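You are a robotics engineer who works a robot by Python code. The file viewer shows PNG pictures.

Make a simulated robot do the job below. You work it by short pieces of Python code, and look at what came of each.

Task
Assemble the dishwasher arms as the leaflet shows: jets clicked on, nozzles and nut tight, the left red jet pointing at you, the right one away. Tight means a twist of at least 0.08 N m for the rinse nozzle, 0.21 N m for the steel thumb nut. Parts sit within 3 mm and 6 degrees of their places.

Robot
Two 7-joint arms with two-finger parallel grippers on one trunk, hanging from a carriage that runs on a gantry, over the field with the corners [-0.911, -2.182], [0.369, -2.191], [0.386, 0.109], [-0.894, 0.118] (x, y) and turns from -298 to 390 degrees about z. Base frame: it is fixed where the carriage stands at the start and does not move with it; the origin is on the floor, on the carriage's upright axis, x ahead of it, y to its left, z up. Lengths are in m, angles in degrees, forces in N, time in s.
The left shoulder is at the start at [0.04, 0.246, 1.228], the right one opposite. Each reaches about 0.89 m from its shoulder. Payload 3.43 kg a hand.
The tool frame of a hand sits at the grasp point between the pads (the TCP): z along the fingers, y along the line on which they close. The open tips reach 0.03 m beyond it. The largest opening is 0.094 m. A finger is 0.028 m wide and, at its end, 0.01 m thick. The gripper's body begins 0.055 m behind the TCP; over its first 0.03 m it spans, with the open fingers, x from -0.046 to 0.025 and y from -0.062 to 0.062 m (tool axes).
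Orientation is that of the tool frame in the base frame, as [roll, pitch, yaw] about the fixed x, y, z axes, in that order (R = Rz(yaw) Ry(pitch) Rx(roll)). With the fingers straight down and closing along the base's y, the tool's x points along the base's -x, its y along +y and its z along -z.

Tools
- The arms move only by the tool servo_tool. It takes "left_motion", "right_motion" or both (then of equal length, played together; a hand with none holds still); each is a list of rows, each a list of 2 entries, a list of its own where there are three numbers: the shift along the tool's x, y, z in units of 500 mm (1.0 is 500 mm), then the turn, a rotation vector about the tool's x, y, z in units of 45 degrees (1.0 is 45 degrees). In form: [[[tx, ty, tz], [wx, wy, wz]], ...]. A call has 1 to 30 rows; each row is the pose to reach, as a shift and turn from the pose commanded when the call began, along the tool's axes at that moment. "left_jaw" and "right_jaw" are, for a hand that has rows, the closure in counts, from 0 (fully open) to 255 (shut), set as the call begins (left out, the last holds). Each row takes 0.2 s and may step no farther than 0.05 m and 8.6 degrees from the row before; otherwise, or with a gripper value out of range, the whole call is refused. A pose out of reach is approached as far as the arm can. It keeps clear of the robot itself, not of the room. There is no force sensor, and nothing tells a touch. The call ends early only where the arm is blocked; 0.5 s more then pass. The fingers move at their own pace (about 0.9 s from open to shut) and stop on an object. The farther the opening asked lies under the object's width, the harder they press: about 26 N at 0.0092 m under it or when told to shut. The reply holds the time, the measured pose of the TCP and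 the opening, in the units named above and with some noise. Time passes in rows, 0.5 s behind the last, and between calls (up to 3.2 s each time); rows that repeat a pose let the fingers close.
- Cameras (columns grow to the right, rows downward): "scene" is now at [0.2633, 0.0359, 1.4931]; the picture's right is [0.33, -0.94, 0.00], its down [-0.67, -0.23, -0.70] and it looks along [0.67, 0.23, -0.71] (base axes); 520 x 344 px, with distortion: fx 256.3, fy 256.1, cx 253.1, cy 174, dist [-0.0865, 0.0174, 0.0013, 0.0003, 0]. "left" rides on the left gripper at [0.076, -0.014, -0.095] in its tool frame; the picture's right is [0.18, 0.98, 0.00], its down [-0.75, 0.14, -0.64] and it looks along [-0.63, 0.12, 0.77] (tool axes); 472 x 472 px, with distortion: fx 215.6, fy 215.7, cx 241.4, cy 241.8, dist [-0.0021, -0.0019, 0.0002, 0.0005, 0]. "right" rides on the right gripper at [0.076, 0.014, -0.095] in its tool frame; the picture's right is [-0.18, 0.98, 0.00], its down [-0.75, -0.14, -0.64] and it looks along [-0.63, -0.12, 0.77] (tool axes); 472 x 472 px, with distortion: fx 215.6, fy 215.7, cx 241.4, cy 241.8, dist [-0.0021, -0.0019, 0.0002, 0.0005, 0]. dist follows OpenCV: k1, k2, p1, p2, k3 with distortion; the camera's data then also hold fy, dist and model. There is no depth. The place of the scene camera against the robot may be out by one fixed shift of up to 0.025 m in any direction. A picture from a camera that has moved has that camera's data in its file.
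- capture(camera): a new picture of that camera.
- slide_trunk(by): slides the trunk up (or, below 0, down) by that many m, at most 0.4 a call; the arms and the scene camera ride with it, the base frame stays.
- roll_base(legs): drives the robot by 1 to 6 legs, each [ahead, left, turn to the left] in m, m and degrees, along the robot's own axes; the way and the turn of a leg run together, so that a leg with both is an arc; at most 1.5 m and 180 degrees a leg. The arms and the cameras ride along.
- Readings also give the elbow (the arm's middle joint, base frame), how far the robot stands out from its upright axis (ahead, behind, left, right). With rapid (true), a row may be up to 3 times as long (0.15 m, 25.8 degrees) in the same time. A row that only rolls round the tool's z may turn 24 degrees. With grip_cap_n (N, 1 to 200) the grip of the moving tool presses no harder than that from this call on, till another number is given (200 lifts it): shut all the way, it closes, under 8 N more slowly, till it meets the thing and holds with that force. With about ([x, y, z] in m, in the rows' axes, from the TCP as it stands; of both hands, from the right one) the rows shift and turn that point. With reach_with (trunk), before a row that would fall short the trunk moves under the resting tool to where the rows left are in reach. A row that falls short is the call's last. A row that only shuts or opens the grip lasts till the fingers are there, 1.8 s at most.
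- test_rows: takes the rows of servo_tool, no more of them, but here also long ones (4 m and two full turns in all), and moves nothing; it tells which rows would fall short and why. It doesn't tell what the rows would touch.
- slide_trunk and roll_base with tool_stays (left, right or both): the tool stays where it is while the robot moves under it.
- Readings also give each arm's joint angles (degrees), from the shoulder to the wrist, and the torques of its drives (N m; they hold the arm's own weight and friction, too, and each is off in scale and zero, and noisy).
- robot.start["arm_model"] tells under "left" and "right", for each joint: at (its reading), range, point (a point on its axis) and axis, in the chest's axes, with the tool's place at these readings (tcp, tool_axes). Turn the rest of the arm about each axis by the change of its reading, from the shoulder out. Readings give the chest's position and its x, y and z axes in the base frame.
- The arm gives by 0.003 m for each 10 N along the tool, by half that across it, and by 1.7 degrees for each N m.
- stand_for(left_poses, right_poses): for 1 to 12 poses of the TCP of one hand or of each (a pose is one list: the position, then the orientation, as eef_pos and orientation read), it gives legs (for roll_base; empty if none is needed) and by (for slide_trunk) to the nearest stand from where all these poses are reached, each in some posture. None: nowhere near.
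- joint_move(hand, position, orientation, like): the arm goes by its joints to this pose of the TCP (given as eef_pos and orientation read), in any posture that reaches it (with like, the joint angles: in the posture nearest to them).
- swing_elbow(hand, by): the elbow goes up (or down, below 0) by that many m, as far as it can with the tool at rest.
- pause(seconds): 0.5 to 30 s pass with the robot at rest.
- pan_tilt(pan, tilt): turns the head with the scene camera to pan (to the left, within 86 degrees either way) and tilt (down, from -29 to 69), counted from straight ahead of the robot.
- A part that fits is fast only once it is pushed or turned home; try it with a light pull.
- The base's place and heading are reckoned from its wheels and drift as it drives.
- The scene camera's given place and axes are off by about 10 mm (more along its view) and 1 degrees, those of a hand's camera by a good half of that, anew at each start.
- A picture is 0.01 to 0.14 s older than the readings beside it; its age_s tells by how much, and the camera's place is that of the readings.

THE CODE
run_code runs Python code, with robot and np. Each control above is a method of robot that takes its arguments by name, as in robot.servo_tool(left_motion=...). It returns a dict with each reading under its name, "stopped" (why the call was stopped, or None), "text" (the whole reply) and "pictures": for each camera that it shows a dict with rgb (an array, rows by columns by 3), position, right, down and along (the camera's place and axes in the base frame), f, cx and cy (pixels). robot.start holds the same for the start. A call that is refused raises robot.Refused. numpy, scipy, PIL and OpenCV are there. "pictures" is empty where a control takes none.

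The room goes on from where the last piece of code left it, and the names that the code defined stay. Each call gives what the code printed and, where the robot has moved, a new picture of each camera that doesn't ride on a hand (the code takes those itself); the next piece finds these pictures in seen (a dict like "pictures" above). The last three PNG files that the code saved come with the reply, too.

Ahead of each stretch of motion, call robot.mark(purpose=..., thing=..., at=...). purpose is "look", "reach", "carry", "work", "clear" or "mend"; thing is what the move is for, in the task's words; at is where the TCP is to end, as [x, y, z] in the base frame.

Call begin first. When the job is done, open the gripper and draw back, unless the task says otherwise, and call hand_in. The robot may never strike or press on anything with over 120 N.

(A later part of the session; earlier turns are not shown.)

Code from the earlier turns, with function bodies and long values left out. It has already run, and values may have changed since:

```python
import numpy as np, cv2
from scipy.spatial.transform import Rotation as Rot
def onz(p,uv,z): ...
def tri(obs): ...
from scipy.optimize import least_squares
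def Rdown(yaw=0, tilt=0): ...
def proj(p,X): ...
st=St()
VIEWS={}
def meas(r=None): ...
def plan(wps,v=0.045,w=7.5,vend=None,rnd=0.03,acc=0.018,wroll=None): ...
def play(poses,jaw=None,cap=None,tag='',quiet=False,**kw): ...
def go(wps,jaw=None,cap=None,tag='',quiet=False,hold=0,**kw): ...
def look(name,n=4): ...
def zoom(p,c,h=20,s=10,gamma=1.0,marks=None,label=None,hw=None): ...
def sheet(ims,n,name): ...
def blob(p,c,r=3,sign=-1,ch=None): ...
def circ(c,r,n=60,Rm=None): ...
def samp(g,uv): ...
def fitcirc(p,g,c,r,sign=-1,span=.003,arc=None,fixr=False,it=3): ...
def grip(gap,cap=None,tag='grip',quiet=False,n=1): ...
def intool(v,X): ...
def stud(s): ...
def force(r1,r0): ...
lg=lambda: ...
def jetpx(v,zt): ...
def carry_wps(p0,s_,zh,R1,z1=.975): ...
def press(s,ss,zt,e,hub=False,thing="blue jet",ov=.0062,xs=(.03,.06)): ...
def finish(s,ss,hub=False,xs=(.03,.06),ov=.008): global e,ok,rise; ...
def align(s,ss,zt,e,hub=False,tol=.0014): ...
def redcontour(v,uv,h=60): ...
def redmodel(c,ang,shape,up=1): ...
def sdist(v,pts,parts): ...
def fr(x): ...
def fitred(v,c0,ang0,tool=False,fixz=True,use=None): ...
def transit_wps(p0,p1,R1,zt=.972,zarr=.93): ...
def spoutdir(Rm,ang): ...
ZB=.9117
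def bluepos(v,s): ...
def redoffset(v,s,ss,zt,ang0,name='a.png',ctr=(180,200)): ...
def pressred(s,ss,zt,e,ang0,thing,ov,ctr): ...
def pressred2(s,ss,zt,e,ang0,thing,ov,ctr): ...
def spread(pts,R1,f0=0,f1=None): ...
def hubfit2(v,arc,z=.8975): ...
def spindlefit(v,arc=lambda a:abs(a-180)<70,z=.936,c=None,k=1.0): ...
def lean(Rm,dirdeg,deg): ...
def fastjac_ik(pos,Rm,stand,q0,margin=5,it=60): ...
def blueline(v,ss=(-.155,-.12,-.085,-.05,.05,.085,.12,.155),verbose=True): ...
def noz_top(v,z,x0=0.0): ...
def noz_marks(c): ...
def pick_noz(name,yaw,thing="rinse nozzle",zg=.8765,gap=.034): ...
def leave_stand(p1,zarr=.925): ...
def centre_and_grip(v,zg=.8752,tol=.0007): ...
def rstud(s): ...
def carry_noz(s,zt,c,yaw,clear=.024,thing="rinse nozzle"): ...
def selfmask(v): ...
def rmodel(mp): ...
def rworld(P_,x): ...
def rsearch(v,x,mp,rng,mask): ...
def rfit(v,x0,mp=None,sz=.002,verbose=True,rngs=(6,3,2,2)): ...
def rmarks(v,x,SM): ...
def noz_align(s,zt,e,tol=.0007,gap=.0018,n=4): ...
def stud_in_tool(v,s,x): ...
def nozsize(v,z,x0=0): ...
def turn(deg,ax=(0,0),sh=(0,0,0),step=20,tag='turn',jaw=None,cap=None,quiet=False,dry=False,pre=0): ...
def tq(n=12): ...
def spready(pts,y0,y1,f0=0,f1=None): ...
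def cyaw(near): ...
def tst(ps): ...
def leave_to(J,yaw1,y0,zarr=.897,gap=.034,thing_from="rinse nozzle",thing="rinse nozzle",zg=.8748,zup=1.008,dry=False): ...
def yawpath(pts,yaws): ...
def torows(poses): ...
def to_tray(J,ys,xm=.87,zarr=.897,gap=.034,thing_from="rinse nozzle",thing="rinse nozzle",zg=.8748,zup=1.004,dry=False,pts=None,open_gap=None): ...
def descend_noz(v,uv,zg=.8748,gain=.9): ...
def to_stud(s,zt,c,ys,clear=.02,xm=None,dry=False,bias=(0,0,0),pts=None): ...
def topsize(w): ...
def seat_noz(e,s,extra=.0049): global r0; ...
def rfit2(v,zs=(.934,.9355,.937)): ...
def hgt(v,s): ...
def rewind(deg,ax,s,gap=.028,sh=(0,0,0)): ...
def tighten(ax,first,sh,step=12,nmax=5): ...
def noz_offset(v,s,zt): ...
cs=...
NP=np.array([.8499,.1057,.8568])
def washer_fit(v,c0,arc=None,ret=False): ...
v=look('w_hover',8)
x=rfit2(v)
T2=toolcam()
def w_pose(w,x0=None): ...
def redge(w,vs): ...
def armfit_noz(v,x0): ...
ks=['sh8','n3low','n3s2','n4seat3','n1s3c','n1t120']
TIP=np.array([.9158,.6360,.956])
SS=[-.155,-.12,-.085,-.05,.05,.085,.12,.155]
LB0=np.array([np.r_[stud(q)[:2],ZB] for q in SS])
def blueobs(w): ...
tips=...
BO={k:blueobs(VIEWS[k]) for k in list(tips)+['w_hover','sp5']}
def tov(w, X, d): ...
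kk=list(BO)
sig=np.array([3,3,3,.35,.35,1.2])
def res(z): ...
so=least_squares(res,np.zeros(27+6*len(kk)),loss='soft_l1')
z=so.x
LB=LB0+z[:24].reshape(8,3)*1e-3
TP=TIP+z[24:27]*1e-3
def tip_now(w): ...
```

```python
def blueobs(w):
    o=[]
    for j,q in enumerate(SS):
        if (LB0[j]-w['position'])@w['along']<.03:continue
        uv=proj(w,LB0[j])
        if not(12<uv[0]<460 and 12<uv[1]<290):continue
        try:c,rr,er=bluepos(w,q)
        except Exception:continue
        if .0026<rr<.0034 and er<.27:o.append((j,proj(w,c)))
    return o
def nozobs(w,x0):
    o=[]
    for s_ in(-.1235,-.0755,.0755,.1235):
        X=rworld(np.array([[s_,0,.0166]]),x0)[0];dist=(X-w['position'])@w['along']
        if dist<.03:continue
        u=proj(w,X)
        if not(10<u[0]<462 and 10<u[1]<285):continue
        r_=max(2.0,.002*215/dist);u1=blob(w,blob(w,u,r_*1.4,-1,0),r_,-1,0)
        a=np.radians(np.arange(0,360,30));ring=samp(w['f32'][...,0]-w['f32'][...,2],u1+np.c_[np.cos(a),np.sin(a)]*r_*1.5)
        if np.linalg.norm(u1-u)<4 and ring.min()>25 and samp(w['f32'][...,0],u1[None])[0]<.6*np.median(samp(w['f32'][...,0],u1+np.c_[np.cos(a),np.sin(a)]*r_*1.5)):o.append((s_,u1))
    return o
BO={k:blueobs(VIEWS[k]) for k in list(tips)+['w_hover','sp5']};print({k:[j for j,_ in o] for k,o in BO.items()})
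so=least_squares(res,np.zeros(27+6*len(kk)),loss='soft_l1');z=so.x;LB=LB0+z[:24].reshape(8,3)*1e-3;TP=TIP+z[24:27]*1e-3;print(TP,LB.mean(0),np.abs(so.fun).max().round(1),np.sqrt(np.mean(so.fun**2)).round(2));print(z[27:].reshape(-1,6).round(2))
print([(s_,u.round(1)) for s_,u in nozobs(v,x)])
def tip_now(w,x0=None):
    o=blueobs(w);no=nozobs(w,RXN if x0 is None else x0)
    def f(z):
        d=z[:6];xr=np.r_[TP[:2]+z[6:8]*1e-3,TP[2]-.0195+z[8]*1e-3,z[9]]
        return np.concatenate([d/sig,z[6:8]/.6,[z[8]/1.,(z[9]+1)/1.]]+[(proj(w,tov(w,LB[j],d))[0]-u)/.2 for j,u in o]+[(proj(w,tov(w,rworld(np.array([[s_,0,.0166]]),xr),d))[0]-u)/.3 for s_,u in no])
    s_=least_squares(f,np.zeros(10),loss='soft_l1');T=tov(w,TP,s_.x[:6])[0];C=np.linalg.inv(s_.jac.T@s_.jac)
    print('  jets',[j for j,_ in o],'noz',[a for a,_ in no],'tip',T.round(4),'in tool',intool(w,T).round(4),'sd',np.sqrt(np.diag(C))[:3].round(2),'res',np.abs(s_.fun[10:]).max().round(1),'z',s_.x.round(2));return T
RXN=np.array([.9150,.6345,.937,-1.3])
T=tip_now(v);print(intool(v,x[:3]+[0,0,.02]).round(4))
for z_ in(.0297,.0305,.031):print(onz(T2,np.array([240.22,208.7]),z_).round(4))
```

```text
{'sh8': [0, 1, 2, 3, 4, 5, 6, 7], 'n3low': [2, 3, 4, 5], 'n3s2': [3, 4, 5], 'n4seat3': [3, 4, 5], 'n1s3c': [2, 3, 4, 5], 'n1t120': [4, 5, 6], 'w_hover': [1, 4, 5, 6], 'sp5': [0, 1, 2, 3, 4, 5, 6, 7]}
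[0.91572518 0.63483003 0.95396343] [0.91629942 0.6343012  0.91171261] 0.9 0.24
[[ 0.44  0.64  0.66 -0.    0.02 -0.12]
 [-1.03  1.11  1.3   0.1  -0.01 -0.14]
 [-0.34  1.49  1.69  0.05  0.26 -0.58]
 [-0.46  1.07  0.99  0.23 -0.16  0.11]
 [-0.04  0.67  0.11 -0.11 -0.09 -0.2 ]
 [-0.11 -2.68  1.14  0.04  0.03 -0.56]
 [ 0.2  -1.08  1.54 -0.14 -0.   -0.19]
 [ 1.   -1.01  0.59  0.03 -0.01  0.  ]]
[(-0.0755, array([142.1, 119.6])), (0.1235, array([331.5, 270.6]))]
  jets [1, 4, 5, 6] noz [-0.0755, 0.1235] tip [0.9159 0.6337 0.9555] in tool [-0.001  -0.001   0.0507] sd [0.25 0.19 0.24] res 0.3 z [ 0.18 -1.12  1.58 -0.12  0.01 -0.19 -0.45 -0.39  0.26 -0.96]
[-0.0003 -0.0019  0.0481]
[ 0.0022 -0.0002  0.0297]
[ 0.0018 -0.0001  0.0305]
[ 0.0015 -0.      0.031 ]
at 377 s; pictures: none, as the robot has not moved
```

```python
def hole_now(w,z=.0307,u0=(240.2,208.7)):
    o=w_pose(w,np.array(u0));E=o[1][1];u=(E.min(0)+E.max(0))/2;R_=o[0][1];c=onz(T2,u,z);print('  hole px',u.round(2),'rim v',R_[:,1].min().round(2),R_[:,1].max().round(2),'in tool',c.round(4),'gap',w['gap']);return c
hc=hole_now(v);d=v['Rt']@((intool(v,T)-hc)*[1,1,0])
go([(st.P+d+[0,0,-.0145],st.R)],tag='lower',v=.008,acc=.006,vend=.003)
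v=look('w_low',8);T=tip_now(v);hc=hole_now(v);print('err tool',((intool(v,T)-hc)*1e3).round(2))
sheet([zoom(v,(240,205),45,7,.8,[(proj(v,circ(T,.0035,24)),'red')],hw=90)],1,'a.png')
```

```text
hole px [240.22 208.72] rim v 185.32 228.18 in tool [ 0.0016 -0.0001  0.0307] gap 0.0288
lower t 378.4 p [0.9173 0.6333 0.9916] ytr [-59.8  -0.   -0.2] gap 0.0288 dev mm [ 1.6 -1.1  2.1] deg [-0.1  0.2  0.2] q [24.1, 128.9, -84.8, 86.0, -36.9, 38.2, 49.2] tq [-3.35, 22.37, 3.75, -6.77, 0.06, -0.16, -0.03] zc 1.2274 
  jets [1, 4, 5, 6] noz [-0.0755] tip [0.9156 0.634  0.9552] in tool [ 0.0014 -0.001   0.0365] sd [0.28 0.17 0.21] res 0.3 z [-0.15 -0.87  1.19 -0.1  -0.03 -0.19 -0.47 -0.1   0.37 -0.58]
  hole px [240.18 208.84] rim v 185.14 228.18 in tool [ 0.0015 -0.0001  0.0307] gap 0.0288
err tool [-0.1  -0.96  5.75]
at 378 s; pictures: scene, a.png
```

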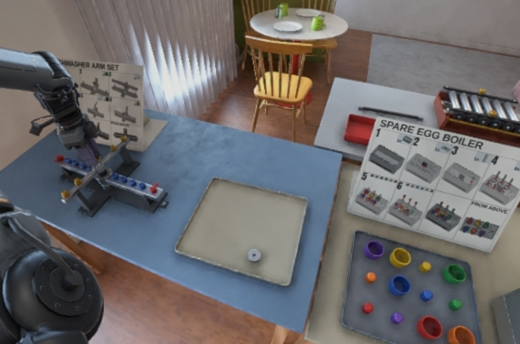

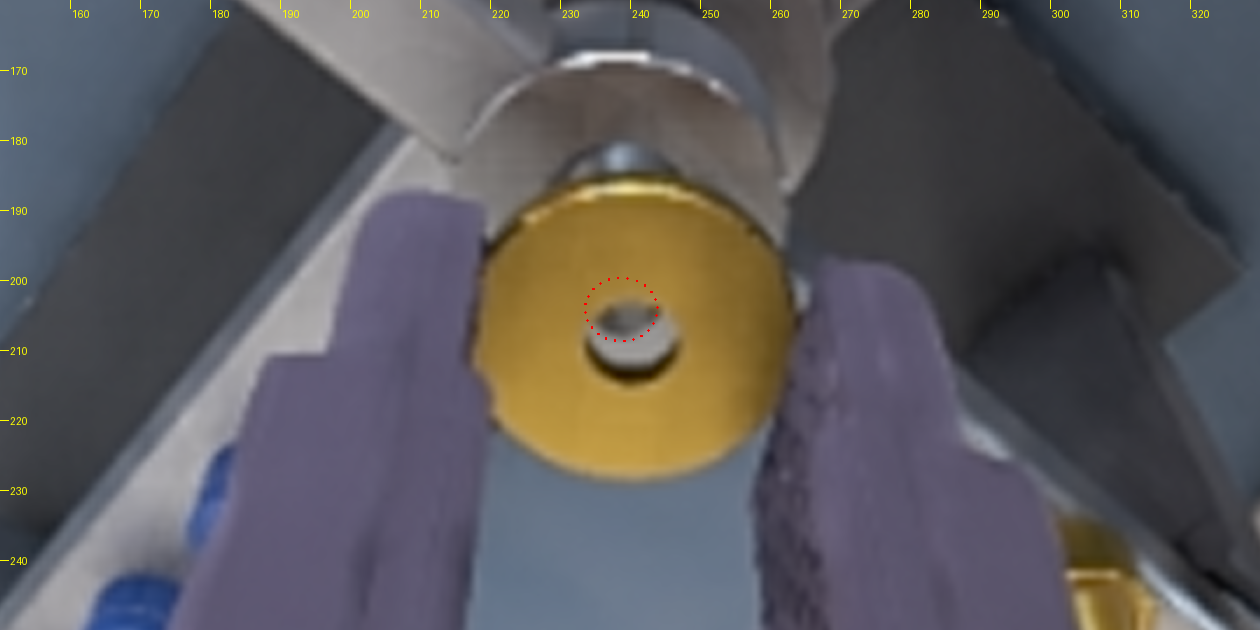

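```python
r0=lg();d=v['Rt']@np.array([-.0001,-.001,0]);p=st.P.copy()
go([(p+d+[0,0,-.001],st.R),(p+d+[0,0,-.0062],st.R)],tag='onto stud',v=.003,acc=.004,vend=.002,rnd=0);print(force(lg(),r0))
v=look('w_in',8);T=tip_now(v);hc=hole_now(v);print('err tool',((intool(v,T)-hc)*1e3).round(2))
sheet([zoom(v,(240,205),45,7,.8,[(proj(v,circ(T,.0035,24)),'red')],hw=90)],1,'a.png')
```

```text
onto stud t 379.5 p [0.9168 0.6318 0.985 ] ytr [-59.8  -0.   -0.2] gap 0.0288 dev mm [ 1.9 -2.   1.7] deg [-0.1  0.2  0.2] q [24.6, 128.4, -85.3, 86.4, -36.6, 37.4, 49.4] tq [-3.38, 22.37, 3.64, -7.31, 0.16, 0.09, -0.13] zc 1.2274 
[-0.1 -0.8  1.3]
  jets [1, 4, 5, 6] noz [-0.0755] tip [0.9161 0.6333 0.9553] in tool [0.0017 0.0002 0.0297] sd [0.28 0.18 0.2 ] res 0.5 z [ 0.36 -1.53  1.34 -0.13 -0.02 -0.26 -0.29 -0.1   0.29 -0.61]
  hole px [240.12 208.76] rim v 185.53 228.02 in tool [ 0.0016 -0.0001  0.0307] gap 0.0288
err tool [ 0.06  0.36 -1.  ]
at 379 s; pictures: scene, a.png
```

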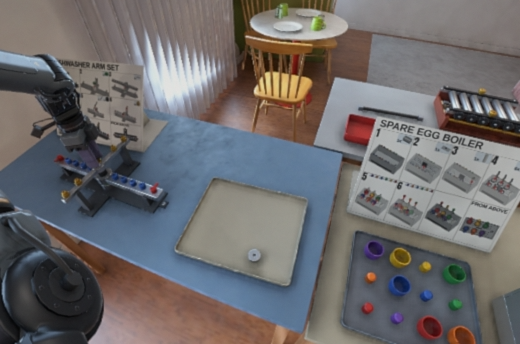

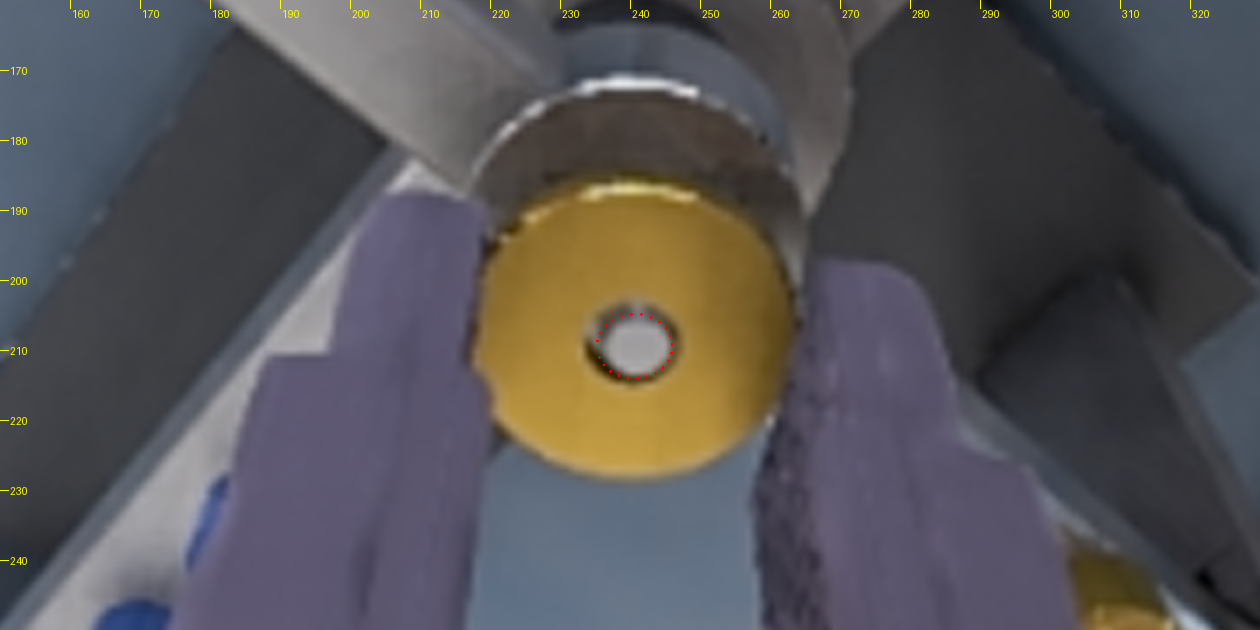

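```python
r0=lg();d=v['Rt']@np.array([0,.0003,0]);p=st.P.copy()
go([(p+d+[0,0,-.0146],st.R)],tag='washer down',v=.005,acc=.005,vend=.002,rnd=0);print(force(lg(),r0))
v=look('w_down',8);T=tip_now(v)
sheet([zoom(v,(240,205),45,7,.8,[(proj(v,circ(T,.0035,24)),'red')],hw=90)],1,'a.png')
J=NP+[-.004,.003,0];p0=st.P.copy()
pts=[[p0[0],p0[1],1.003],[.905,.55,1.0],[.885,.36,.965],[J[0]+.002,J[1]+.006,.925],[J[0],J[1],.903]]
to_tray(J,[-60,-62,-67,-71.7],pts=pts,dry=True,zg=.877);
```

```text
washer down t 380.6 p [0.9165 0.6331 0.9723] ytr [-59.8   0.1  -0.2] gap 0.0288 dev mm [ 1.3 -0.9  3.6] deg [-0.2  0.1  0.2] q [25.4, 126.9, -86.5, 85.7, -35.8, 36.5, 49.6] tq [-3.96, 20.44, 3.25, -6.7, 0.06, -0.43, -0.12] zc 1.2275 
[ 0.6  2.  -5.2]
  jets [4, 5, 6] noz [-0.0755] tip [0.9152 0.6338 0.9556] in tool [ 0.0013 -0.0007  0.0167] sd [0.39 0.27 0.7 ] res 0.2 z [-0.5  -1.03  1.63 -0.14 -0.02 -0.14 -0.58 -0.09  0.46 -0.65]
16 rows: every row is in reach
at 381 s; pictures: scene, a.png
```

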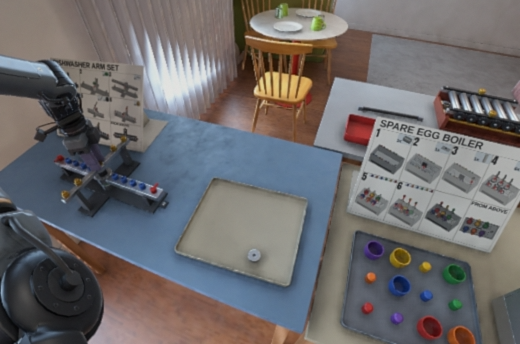

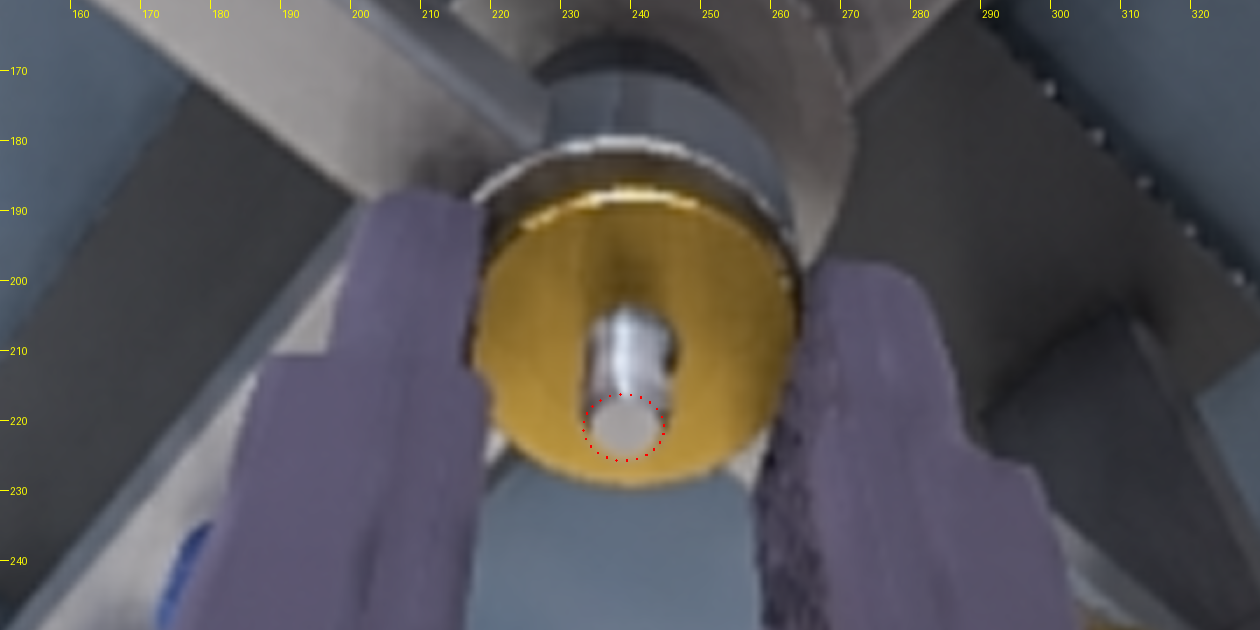

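```python
ps=to_tray(J,[-60,-62,-67,-71.7],pts=pts,dry=True,zg=.877)
robot.mark(purpose="clear",thing="brass washer",at=[float(p0[0]),float(p0[1]),1.003])
grip(.044,cap=200,tag='open')
vo=look('w_rel',6)
robot.mark(purpose="reach",thing="steel thumb nut",at=[float(NP[0]),float(NP[1]),.878])
play(ps,tag='to nut')
v=look('nut_hov',8)
cn=np.array([NP+[.016*np.cos(a),.016*np.sin(a),0] for a in np.radians(3.3+30*np.arange(12))])
sheet([zoom(vo,(240,205),45,5,.8,None,hw=65),zoom(v,(240,200),45,5,.8,[(proj(v,cn),'red')],hw=65)],2,'a.png')
```

```text
16 rows: every row is in reach
open t 381.4 p [0.9169 0.6332 0.9697] ytr [-59.8   0.1  -0.2] gap 0.0439 dev mm [ 1.7 -0.8  1. ] deg [-0.2  0.1  0.2] q [25.5, 126.7, -86.7, 85.8, -35.7, 36.3, 49.6] tq [-4.04, 22.24, 3.99, -7.23, 0.08, -0.01, -0.08] zc 1.2273 
to nut t 385.2 p [0.8484 0.1071 0.9043] ytr [-71.3  -0.    0.2] gap 0.0439 dev mm [ 2.5 -1.6  1.3] deg [ 0.1 -0.2  0.4] q [-45.5, 122.7, 20.5, 132.0, -53.5, -1.8, 118.8] tq [9.77, 8.52, 5.46, -1.43, 0.1, -0.14, -0.16] zc 1.2271
at 385 s; pictures: scene, a.png
```

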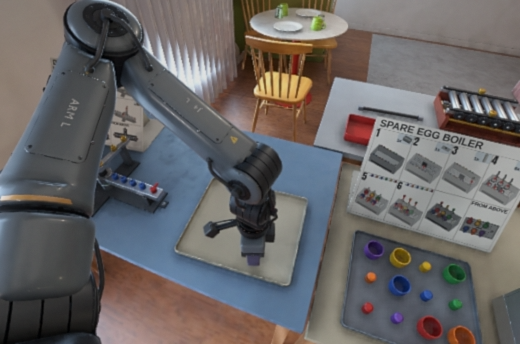

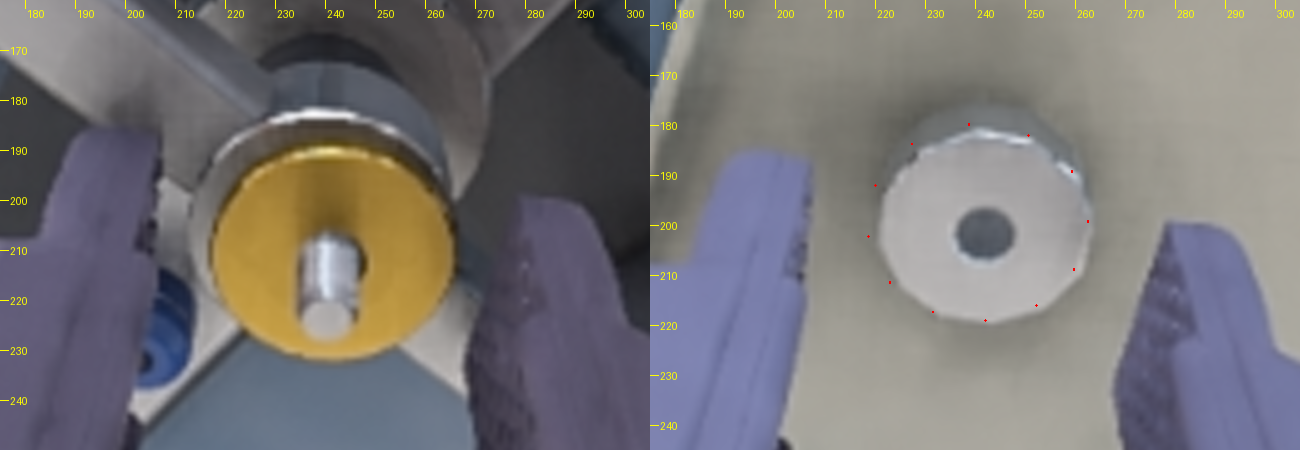

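```python
cA=np.array([[240.7,180.5],[251.3,182.7],[260.2,189.7],[263.6,199.5],[260.9,209.5],[253.3,217],[243,219.7],[232.5,217.6],[224.3,211.3],[221,202],[222.2,192],[229.6,184.3]])
ims=[zoom(v,(242,198),28,12,1.6,[(cA,'red')]),zoom(VIEWS['w_hov'],(210,254),28,12,1.2)]
sheet(ims,2,'a.png')
for z_ in(.852,.854,.8568):
    Pn=np.array([onz(v,u,z_) for u in cA]);s_=least_squares(lambda x:np.hypot(*(Pn[:,:2]-x[:2]).T)-x[2],[.85,.104,.017]);Pm=np.array([onz(VIEWS['n2grip'],u,z_) for u in cs]);s2=least_squares(lambda x:np.hypot(*(Pm[:,:2]-x[:2]).T)-x[2],[.85,.104,.017]);print(z_,s_.x.round(5),s2.x.round(5))
print(fitcirc(v,v['f32'].mean(2),onz(v,np.array([242,201.7]),.8568),.004,1,.002))
```

```text
0.852 [0.85252 0.10343 0.01639] [0.84841 0.10543 0.01647]
0.854 [0.85195 0.1044  0.01616] [0.84897 0.10578 0.01619]
0.8568 [0.85115 0.10577 0.01584] [0.84975 0.10627 0.01579]
(array([0.85119739, 0.10549673, 0.8568    ]), np.float64(0.0043038077266514), 0.07395661309731626)
at 385 s; pictures: a.png
```

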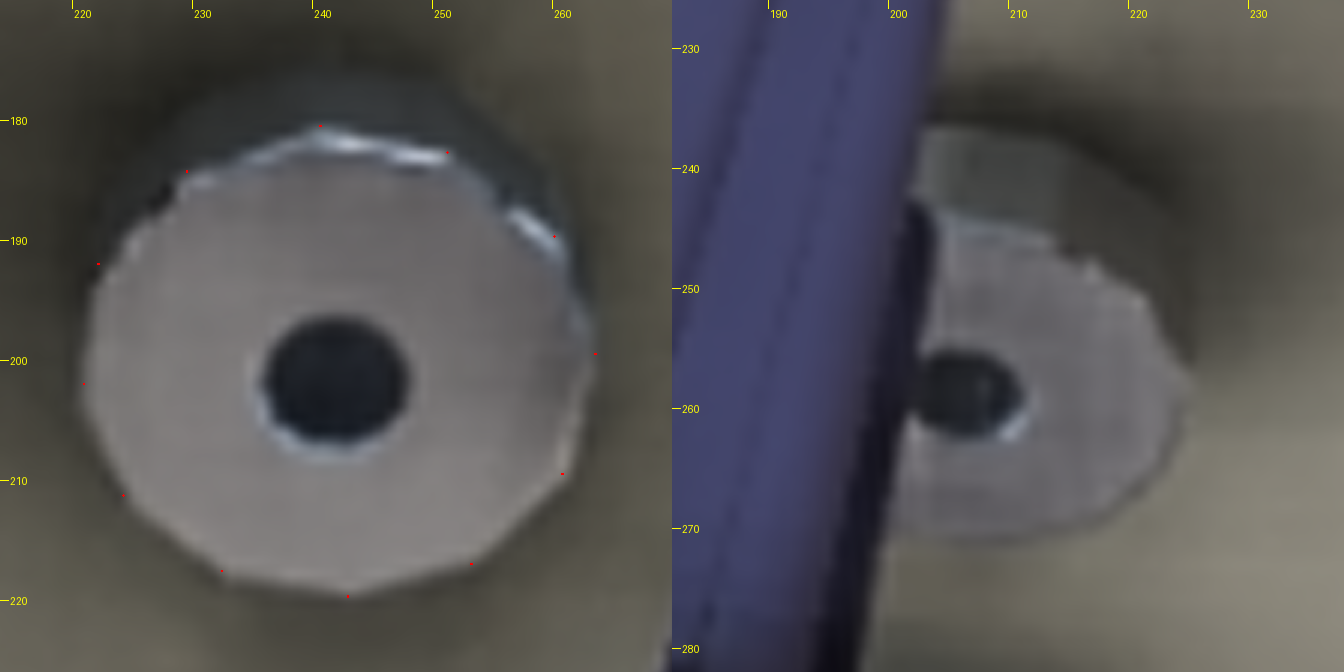

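```python
X,rs=tri([(VIEWS['nozgrip'],np.array([15.3,164.8])),(VIEWS['g1hov'],np.array([201.2,142.4])),(VIEWS['n2grip'],np.array([193.,139.8])),(VIEWS['w_hov'],np.array([206.4,258.9])),(v,np.array([241.9,201.9]))]);print(X,rs)
assert abs(X[2]-.8565)<.002
ZNT=float(X[2]);cN=onz(v,np.array([241.9,201.9]),ZNT);e=cN-v['tcp'];print(e)
r0=lg();tgt=np.r_[st.P[:2]+e[:2]*.9,.8772]
robot.mark(purpose="reach",thing="steel thumb nut",at=[float(cN[0]),float(cN[1]),.8785])
go([(tgt+[0,0,.013],Rdown(-72)),(tgt,Rdown(-72))],tag='down',v=.012,acc=.008,vend=.003,rnd=.006)
v=look('nut_at',8)
def nut_hole(w,z,x0=(0,0)):
    T=T2|{'f32':w['f32']};u=blob(T,blob(T,proj(T,[x0[0],x0[1],z]),10,-1),8,-1);c,r,er=fitcirc(T,w['f32'].mean(2),onz(T,u,z),.0043,1,.002);print('  nut hole in tool',c.round(4),'r',round(r*1e3,2),round(er,2),'px',proj(T,c).round(2));return c
c=nut_hole(v,v['tcp'][2]-ZNT)
sheet([zoom(v,(240,210),45,7,.8,None,hw=90)],1,'a.png')
```

```text
[0.85047216 0.10545346 0.85695329] [0.0004, 0.0006, 0.0009, 0.0004, 0.0007]
[ 0.00276568 -0.00165581 -0.04734671]
down t 386.3 p [0.8529 0.1035 0.8765] ytr [-71.8   0.1   0.2] gap 0.0439 dev mm [ 4.5 -3.7 -0.7] deg [-0.  -0.2  0.2] q [-51.4, 124.2, 20.9, 128.9, -49.7, -4.3, 116.9] tq [10.27, 7.7, 5.31, -1.15, 0.07, -0.16, -0.11] zc 1.2271 
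  nut hole in tool [ 0.0018 -0.0013  0.0195] r 4.3 0.1 px [238.27 217.62]
at 386 s; pictures: scene, a.png
```

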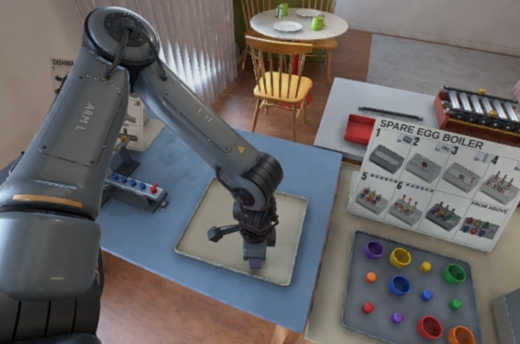

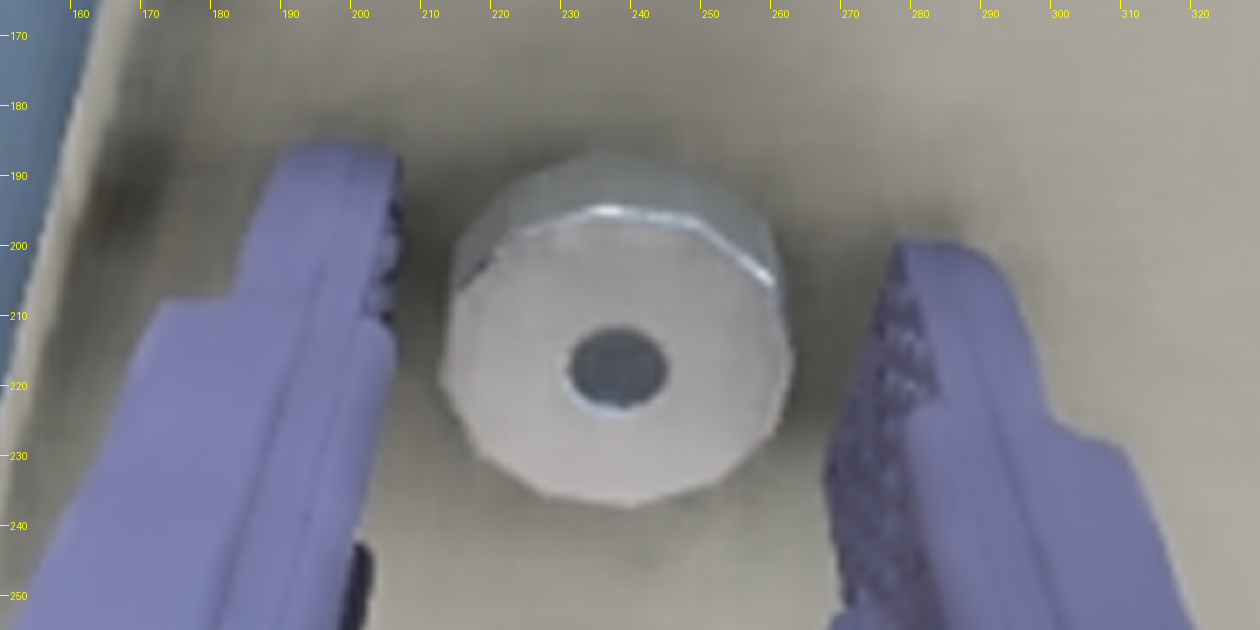

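```python
grip(0.0)
v=look('nut_grip',8);zn=v['tcp'][2]-ZNT;c=nut_hole(v,zn,(.0018,0));g=v
p0=st.P.copy();Hs=TP[:2]+[0,.001]
zh=.955+.014+zn+.0157
def nut_path(ys):
    t_=Hs-(Rdown(ys[-1])@[c[0],c[1],0])[:2]+[-.001,.0015]
    pts=[[p0[0],p0[1]+.003,.918],[.885,.36,.985],[t_[0]-.003,t_[1]-.07,zh+.010],[t_[0],t_[1]-.003,zh+.007],[t_[0],t_[1],zh]]
    ps=plan(yawpath(pts,ys+[ys[-1]]),rnd=.02,acc=.016,vend=.004,w=8.3);ok=tst(ps+[(np.r_[t_,.975],ps[-1][1])]);return ps,ok,t_
for ys in([-68,-5,50,76],[-68,-10,45,70]):nut_path(ys)
sheet([zoom(v,(240,210),45,7,.8,None,hw=90)],1,'a.png')
```

```text
grip t 387.5 p [0.8529 0.1037 0.8765] ytr [-71.8   0.1   0.2] gap 0.0296 dev mm [ 4.5 -3.5 -0.7] deg [-0.  -0.2  0.2] q [-51.4, 124.1, 20.8, 129.0, -49.7, -4.3, 116.9] tq [10.33, 7.89, 5.66, -0.88, 0.12, -0.07, -0.07] zc 1.2271 
  nut hole in tool [0.0011 0.0001 0.0195] r 4.28 0.06 px [240.41 218.96]
22 rows: every row is in reach
21 rows: every row is in reach
at 388 s; pictures: scene, a.png
```

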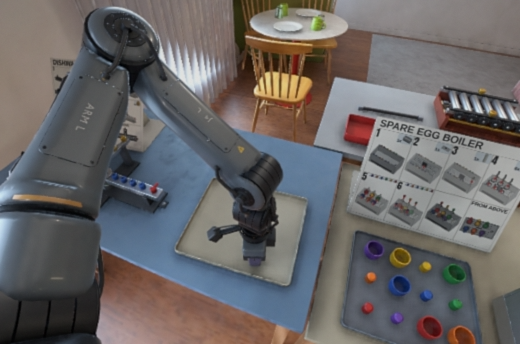

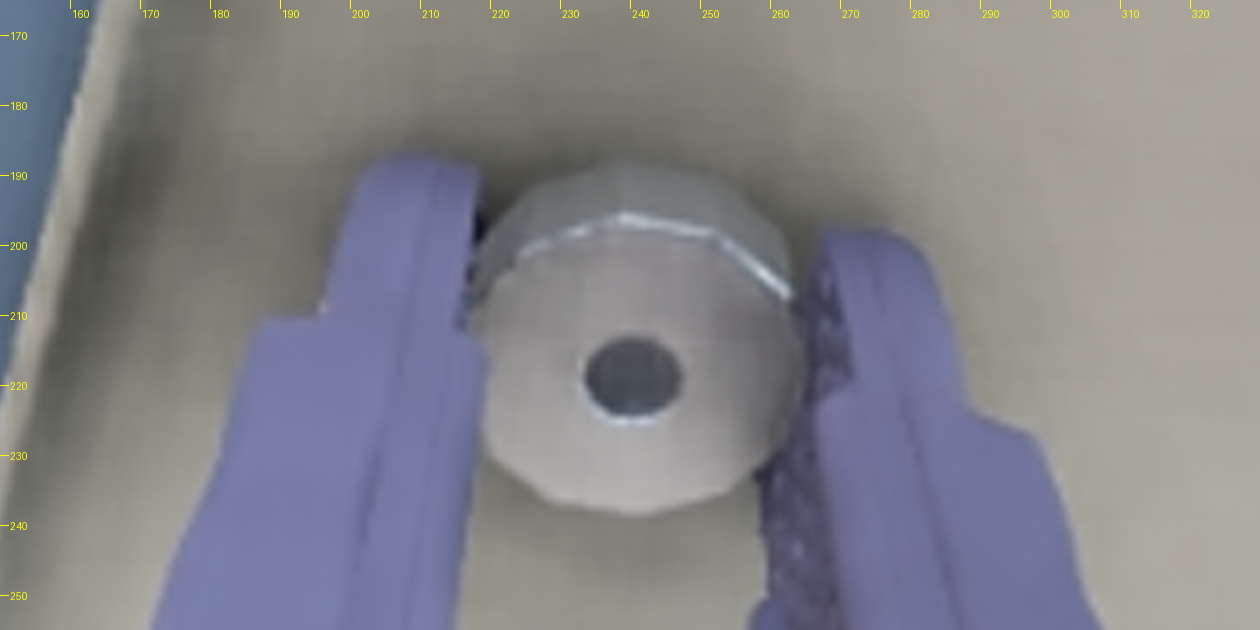

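```python
ps,ok,t_=nut_path([-68,-5,50,76]);assert ok
robot.mark(purpose="carry",thing="steel thumb nut",at=[float(t_[0]),float(t_[1]),.979])
play(ps,tag='hover');print(st.r["left joints allow a turn about the tool's z of"])
v=look('nut_hover',8);c=nut_hole(v,zn,(.001,0));T=tip_now(v)
cB=np.array([(239.3,195.5),(252,198.3),(262.5,206.8),(252.5,235.5),(241,238.5),(228.2,236.3),(219,229.7),(225,200.5)])
for z_ in(.018,.0195,.021):
    Pn=np.array([onz(T2,u,z_) for u in cB]);print(z_,least_squares(lambda x:np.hypot(*(Pn[:,:2]-x[:2]).T)-x[2],[0,0,.017]).x.round(5))
sheet([zoom(v,(240,200),80,4,.8,[(proj(v,circ(T,.0035,24)),'red')],hw=170)],1,'a.png')
```

```text
22 rows: every row is in reach
hover t 392.5 p [0.916  0.6369 1.0057] ytr [76.1  0.1  0.2] gap 0.0296 dev mm [ 0.9 -1.5  1.5] deg [0.1 0.2 0.1] q [45.1, 126.4, -81.6, 80.1, -64.4, 29.3, 168.7] tq [-5.35, 18.14, 6.66, -5.45, 0.16, -0.16, -0.07] zc 1.2273 
[360.0, -10.0]
  nut hole in tool [0.001  0.0001 0.0195] r 4.11 0.06 px [240.28 219.11]
  jets [2, 3, 5] noz [-0.1235, -0.0755, 0.0755] tip [0.9148 0.6358 0.9546] in tool [0.0014 0.0007 0.0511] sd [0.29 0.23 0.43] res 0.9 z [-0.91  0.97  0.69  0.09 -0.33 -0.09 -0.7   0.41  0.61 -1.06]
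0.018 [ 0.0022  -0.00033  0.01555]
0.0195 [ 0.00121 -0.00016  0.01576]
0.021 [0.00022 0.00002 0.01597]
at 392 s; pictures: scene, a.png
```

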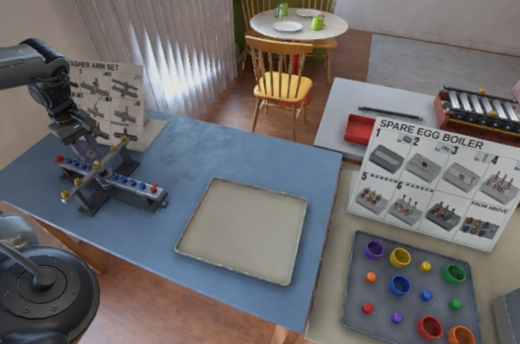

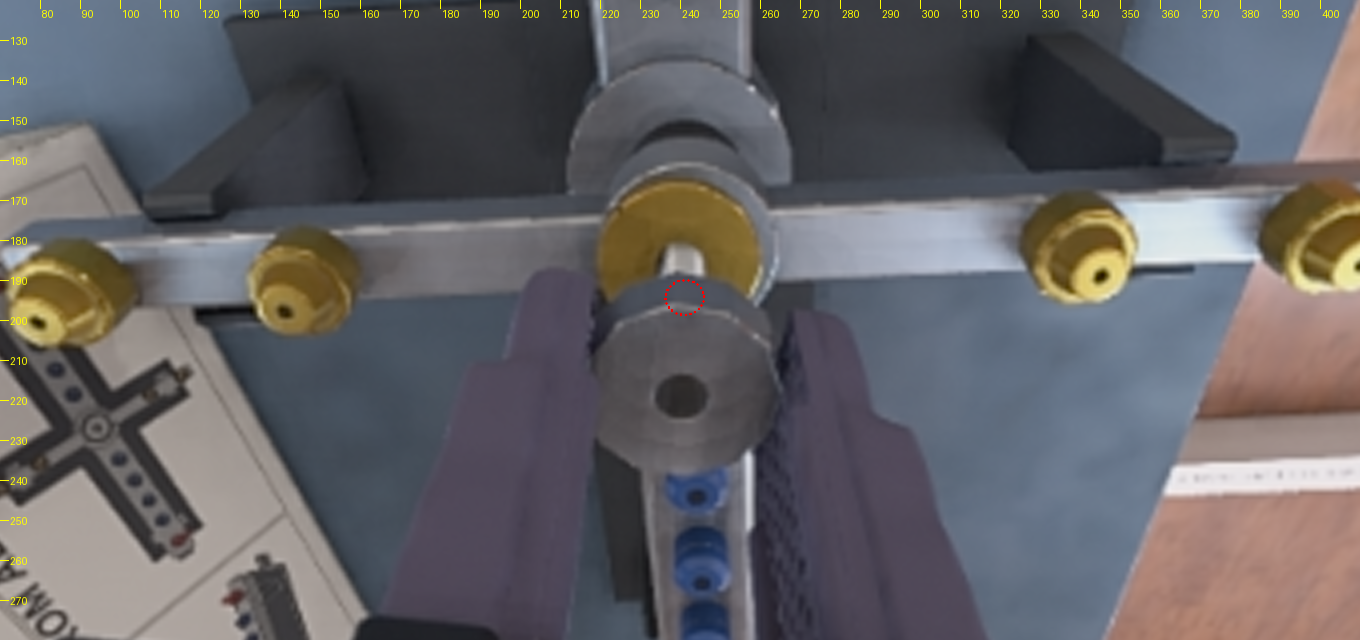

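```python
zn=.0198;c=nut_hole(v,zn,(.001,0))
d=v['Rt']@((intool(v,T)-c)*[1,1,0])
go([(st.P+d*.8+[0,0,-.0135],st.R)],tag='lower',v=.008,acc=.006,vend=.003)
v=look('nut_low',8);T=tip_now(v);c=nut_hole(v,zn,(.001,0));print('err tool',((intool(v,T)-c)*1e3).round(2))
sheet([zoom(v,(240,205),45,7,.8,[(proj(v,circ(T,.0035,24)),'red'),(proj(v,circ(T-[0,0,.015],.004,24)),'cyan')],hw=90)],1,'a.png')
```

```text
nut hole in tool [0.0008 0.0001 0.0198] r 4.12 0.06 px [240.28 219.12]
lower t 393.3 p [0.9167 0.6352 0.9914] ytr [76.5 -0.1  0.2] gap 0.0296 dev mm [ 2.1 -2.8  0.7] deg [-0.   0.2  0.5] q [46.5, 125.6, -83.5, 80.5, -63.1, 28.1, 169.8] tq [-4.51, 17.77, 6.32, -5.69, 0.17, -0.15, -0.12] zc 1.2273 
  jets [2, 3, 5] noz [-0.1235, -0.0755, 0.0755, 0.1235] tip [0.9159 0.6348 0.9544] in tool [0.0005 0.0005 0.037 ] sd [0.21 0.2  0.37] res 2.2 z [ 0.21 -0.07  0.39 -0.05  0.03  0.04 -0.77  0.75  0.52 -0.91]
  nut hole in tool [0.0008 0.0001 0.0198] r 4.13 0.06 px [240.29 219.12]
err tool [-0.26  0.39 17.24]
at 393 s; pictures: scene, a.png
```

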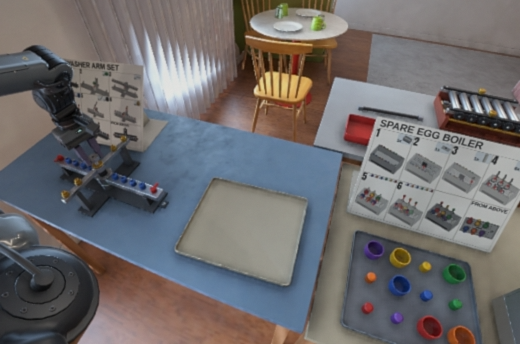

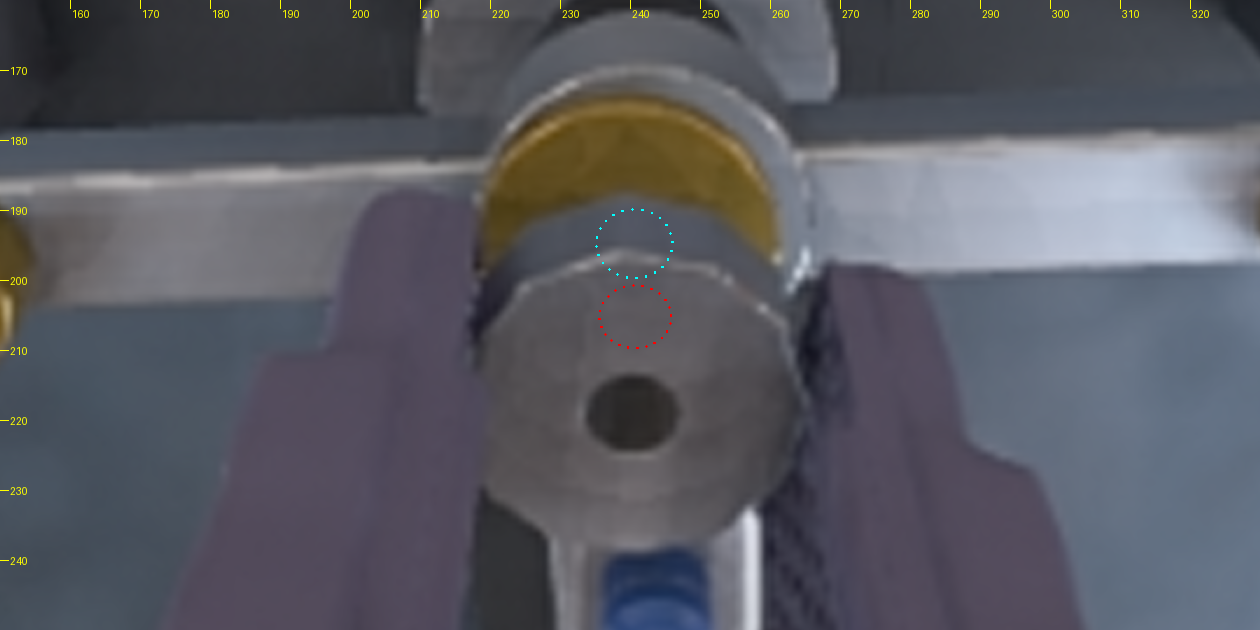

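```python
r0=lg();d=v['Rt']@np.array([-.0002,.0003,0]);p=st.P.copy()
go([(p+d+[0,0,-.0045],st.R)],tag='onto stud',v=.003,acc=.004,vend=.002,rnd=0);print(force(lg(),r0))
v=look('nut_in',8);T=tip_now(v);c=nut_hole(v,zn,(.001,0));print('err tool',((intool(v,T)-c)*1e3).round(2))
```

```text
onto stud t 394.2 p [0.9164 0.6357 0.9889] ytr [76.5 -0.   0.2] gap 0.0296 dev mm [ 2.1 -2.6  2.7] deg [0.  0.2 0.5] q [46.9, 125.4, -84.1, 80.6, -62.7, 27.9, 169.9] tq [-4.5, 17.67, 6.38, -5.25, 0.19, -0.18, -0.07] zc 1.2273 
[ 0.1 -0.  -0.6]
  jets [2, 3, 5] noz [-0.1235, -0.0755, 0.0755, 0.1235] tip [0.916  0.6351 0.956 ] in tool [0.0007 0.0001 0.0329] sd [0.22 0.2  0.36] res 2.0 z [ 0.27  0.22  2.05  0.02  0.12 -0.02 -0.68  0.75  0.41 -0.87]
  nut hole in tool [0.0008 0.0001 0.0198] r 4.12 0.06 px [240.26 219.12]
err tool [-0.08  0.03 13.09]
at 394 s; pictures: scene
```

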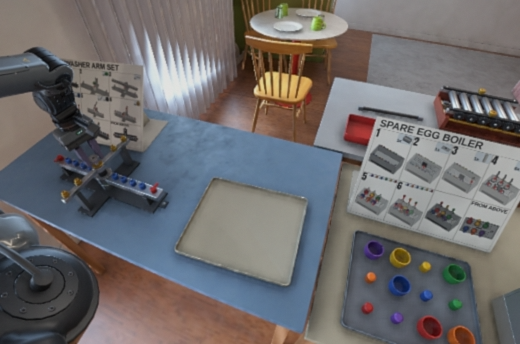

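```python
for k in range(3):
    r0=lg();go([(st.P+[0,0,-.004],st.R)],tag='nut down',v=.003,acc=.004,vend=.002,rnd=0);F=force(lg(),r0);print(F)
    v=look('nut_dn',6);T=tip_now(v);dz=intool(v,T)[2]
    if k==0:zprev=.0329
    print('  sank mm',round((zprev-dz)*1e3,2))
    if F[2]<-3 or zprev-dz<.0025:break
    zprev=dz
c=nut_hole(v,zn,(.001,0))
sheet([zoom(v,(240,205),45,7,.8,None,hw=90)],1,'a.png')
```

```text
nut down t 394.9 p [0.9155 0.6368 0.9833] ytr [76.4 -0.   0.1] gap 0.029 dev mm [ 1.2 -1.5  1.1] deg [0.  0.1 0.4] q [47.3, 125.1, -84.8, 80.6, -62.2, 27.6, 170.1] tq [-4.91, 17.31, 6.44, -5.15, 0.06, -0.09, -0.08] zc 1.2273 
[-0.5 -0.4  0.1]
  jets [2, 3, 5] noz [-0.1235, -0.0755] tip [0.9148 0.6365 0.9546] in tool [0.0004 0.0006 0.0287] sd [0.27 0.19 0.35] res 0.7 z [-0.97  1.72  0.65 -0.12 -0.25 -0.12 -0.98  0.17  0.64 -1.31]
  sank mm 4.21
nut down t 395.6 p [0.9154 0.6353 0.9814] ytr [76.4 -0.2  0.2] gap 0.0289 dev mm [ 1.1 -3.   3.2] deg [-0.1  0.2  0.4] q [47.4, 125.0, -85.0, 80.6, -62.1, 27.6, 170.1] tq [-4.71, 16.47, 5.32, -5.48, 0.37, -0.46, -0.04] zc 1.2274 
[ 1.2  1.8 -4.2]
  jets [2, 3] noz [-0.1235, -0.0755, 0.0755] tip [0.9148 0.6349 0.955 ] in tool [0.0005 0.0004 0.0264] sd [0.39 0.27 0.64] res 0.6 z [-0.98  0.06  0.99 -0.04 -0.29 -0.05 -0.69  0.5   0.6  -1.21]
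  sank mm 2.24
  nut hole in tool [0.0002 0.0001 0.0198] r 4.11 0.07 px [240.13 219.94]
at 396 s; pictures: scene, a.png
```

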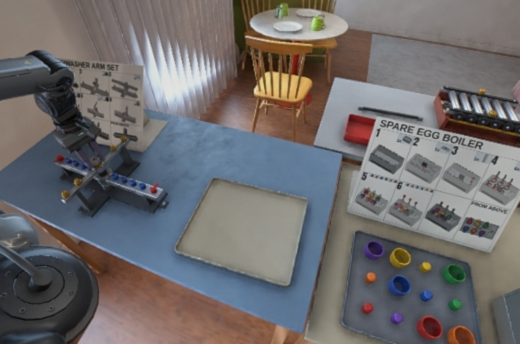

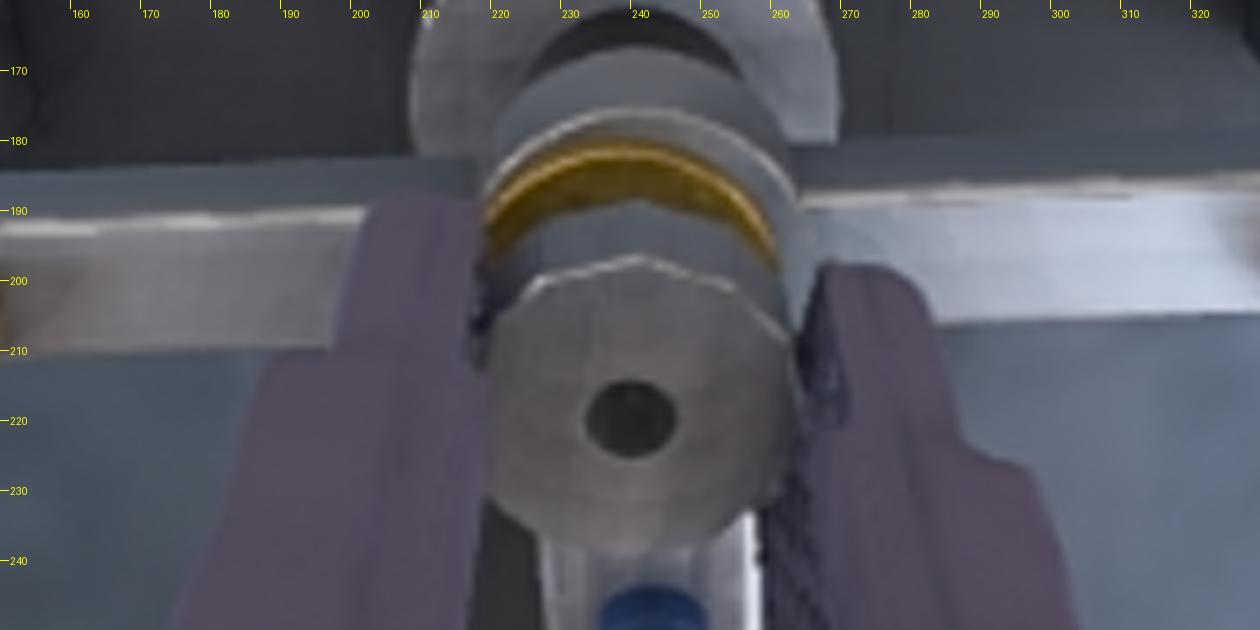

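```python
def nut_state(name,zn_=None):
    v=look(name,8);T=tip_now(v);t=intool(v,T);c=nut_hole(v,.0198,(t[0],0));c2=onz(T2,proj(T2,c),.0208);z=.0198+(t[0]-c[0])/(c2[0]-c[0])*.001
    print('  tip under nut top (by ray) mm',round((t[2]-z)*1e3,2),' tip z in tool',round(t[2]*1e3,2));return v,t,c
ax=(.0012,0)
res_=turn(365,ax,(0,-.0005,-.0005),dry=True,step=21);print(res_);assert 'every row' in res_
robot.mark(purpose="work",thing="steel thumb nut",at=list(map(float,meas()[0])))
turn(360,ax,(0,-.0005,-.0005),step=21,tag='nut stroke 1')
v,t,c=nut_state('nut_s1');print(st.r["left joints allow a turn about the tool's z of"])
sheet([zoom(v,(240,205),45,7,.8,None,hw=90)],1,'a.png')
```

```text
every row is in reach
nut stroke 1 t 399.6 p [0.915  0.6354 0.9811] ytr [76.5 -0.1  0.1] gap 0.0289 dev mm [ 0.7 -2.4  3.4] deg [-0.1  0.1  0.5] q [-31.7, 127.5, -93.1, 84.4, 43.3, 35.4, -127.1] tq [0.35, 19.17, -4.22, -7.67, -0.23, -0.7, -0.15] zc 1.2276 
  jets [2, 3] noz [-0.1235, -0.0755, 0.0755, 0.1235] tip [0.9145 0.6351 0.9557] in tool [0.0004 0.0003 0.0254] sd [0.37 0.28 0.61] res 1.8 z [-1.18  0.25  1.74 -0.08  0.07 -0.26 -0.45  0.67  0.38 -1.09]
  nut hole in tool [0.0002 0.0001 0.0198] r 4.12 0.08 px [240.13 219.98]
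  tip under nut top (by ray) mm 5.93  tip z in tool 25.4
[60.0, -360.0]
at 400 s; pictures: scene, a.png
```

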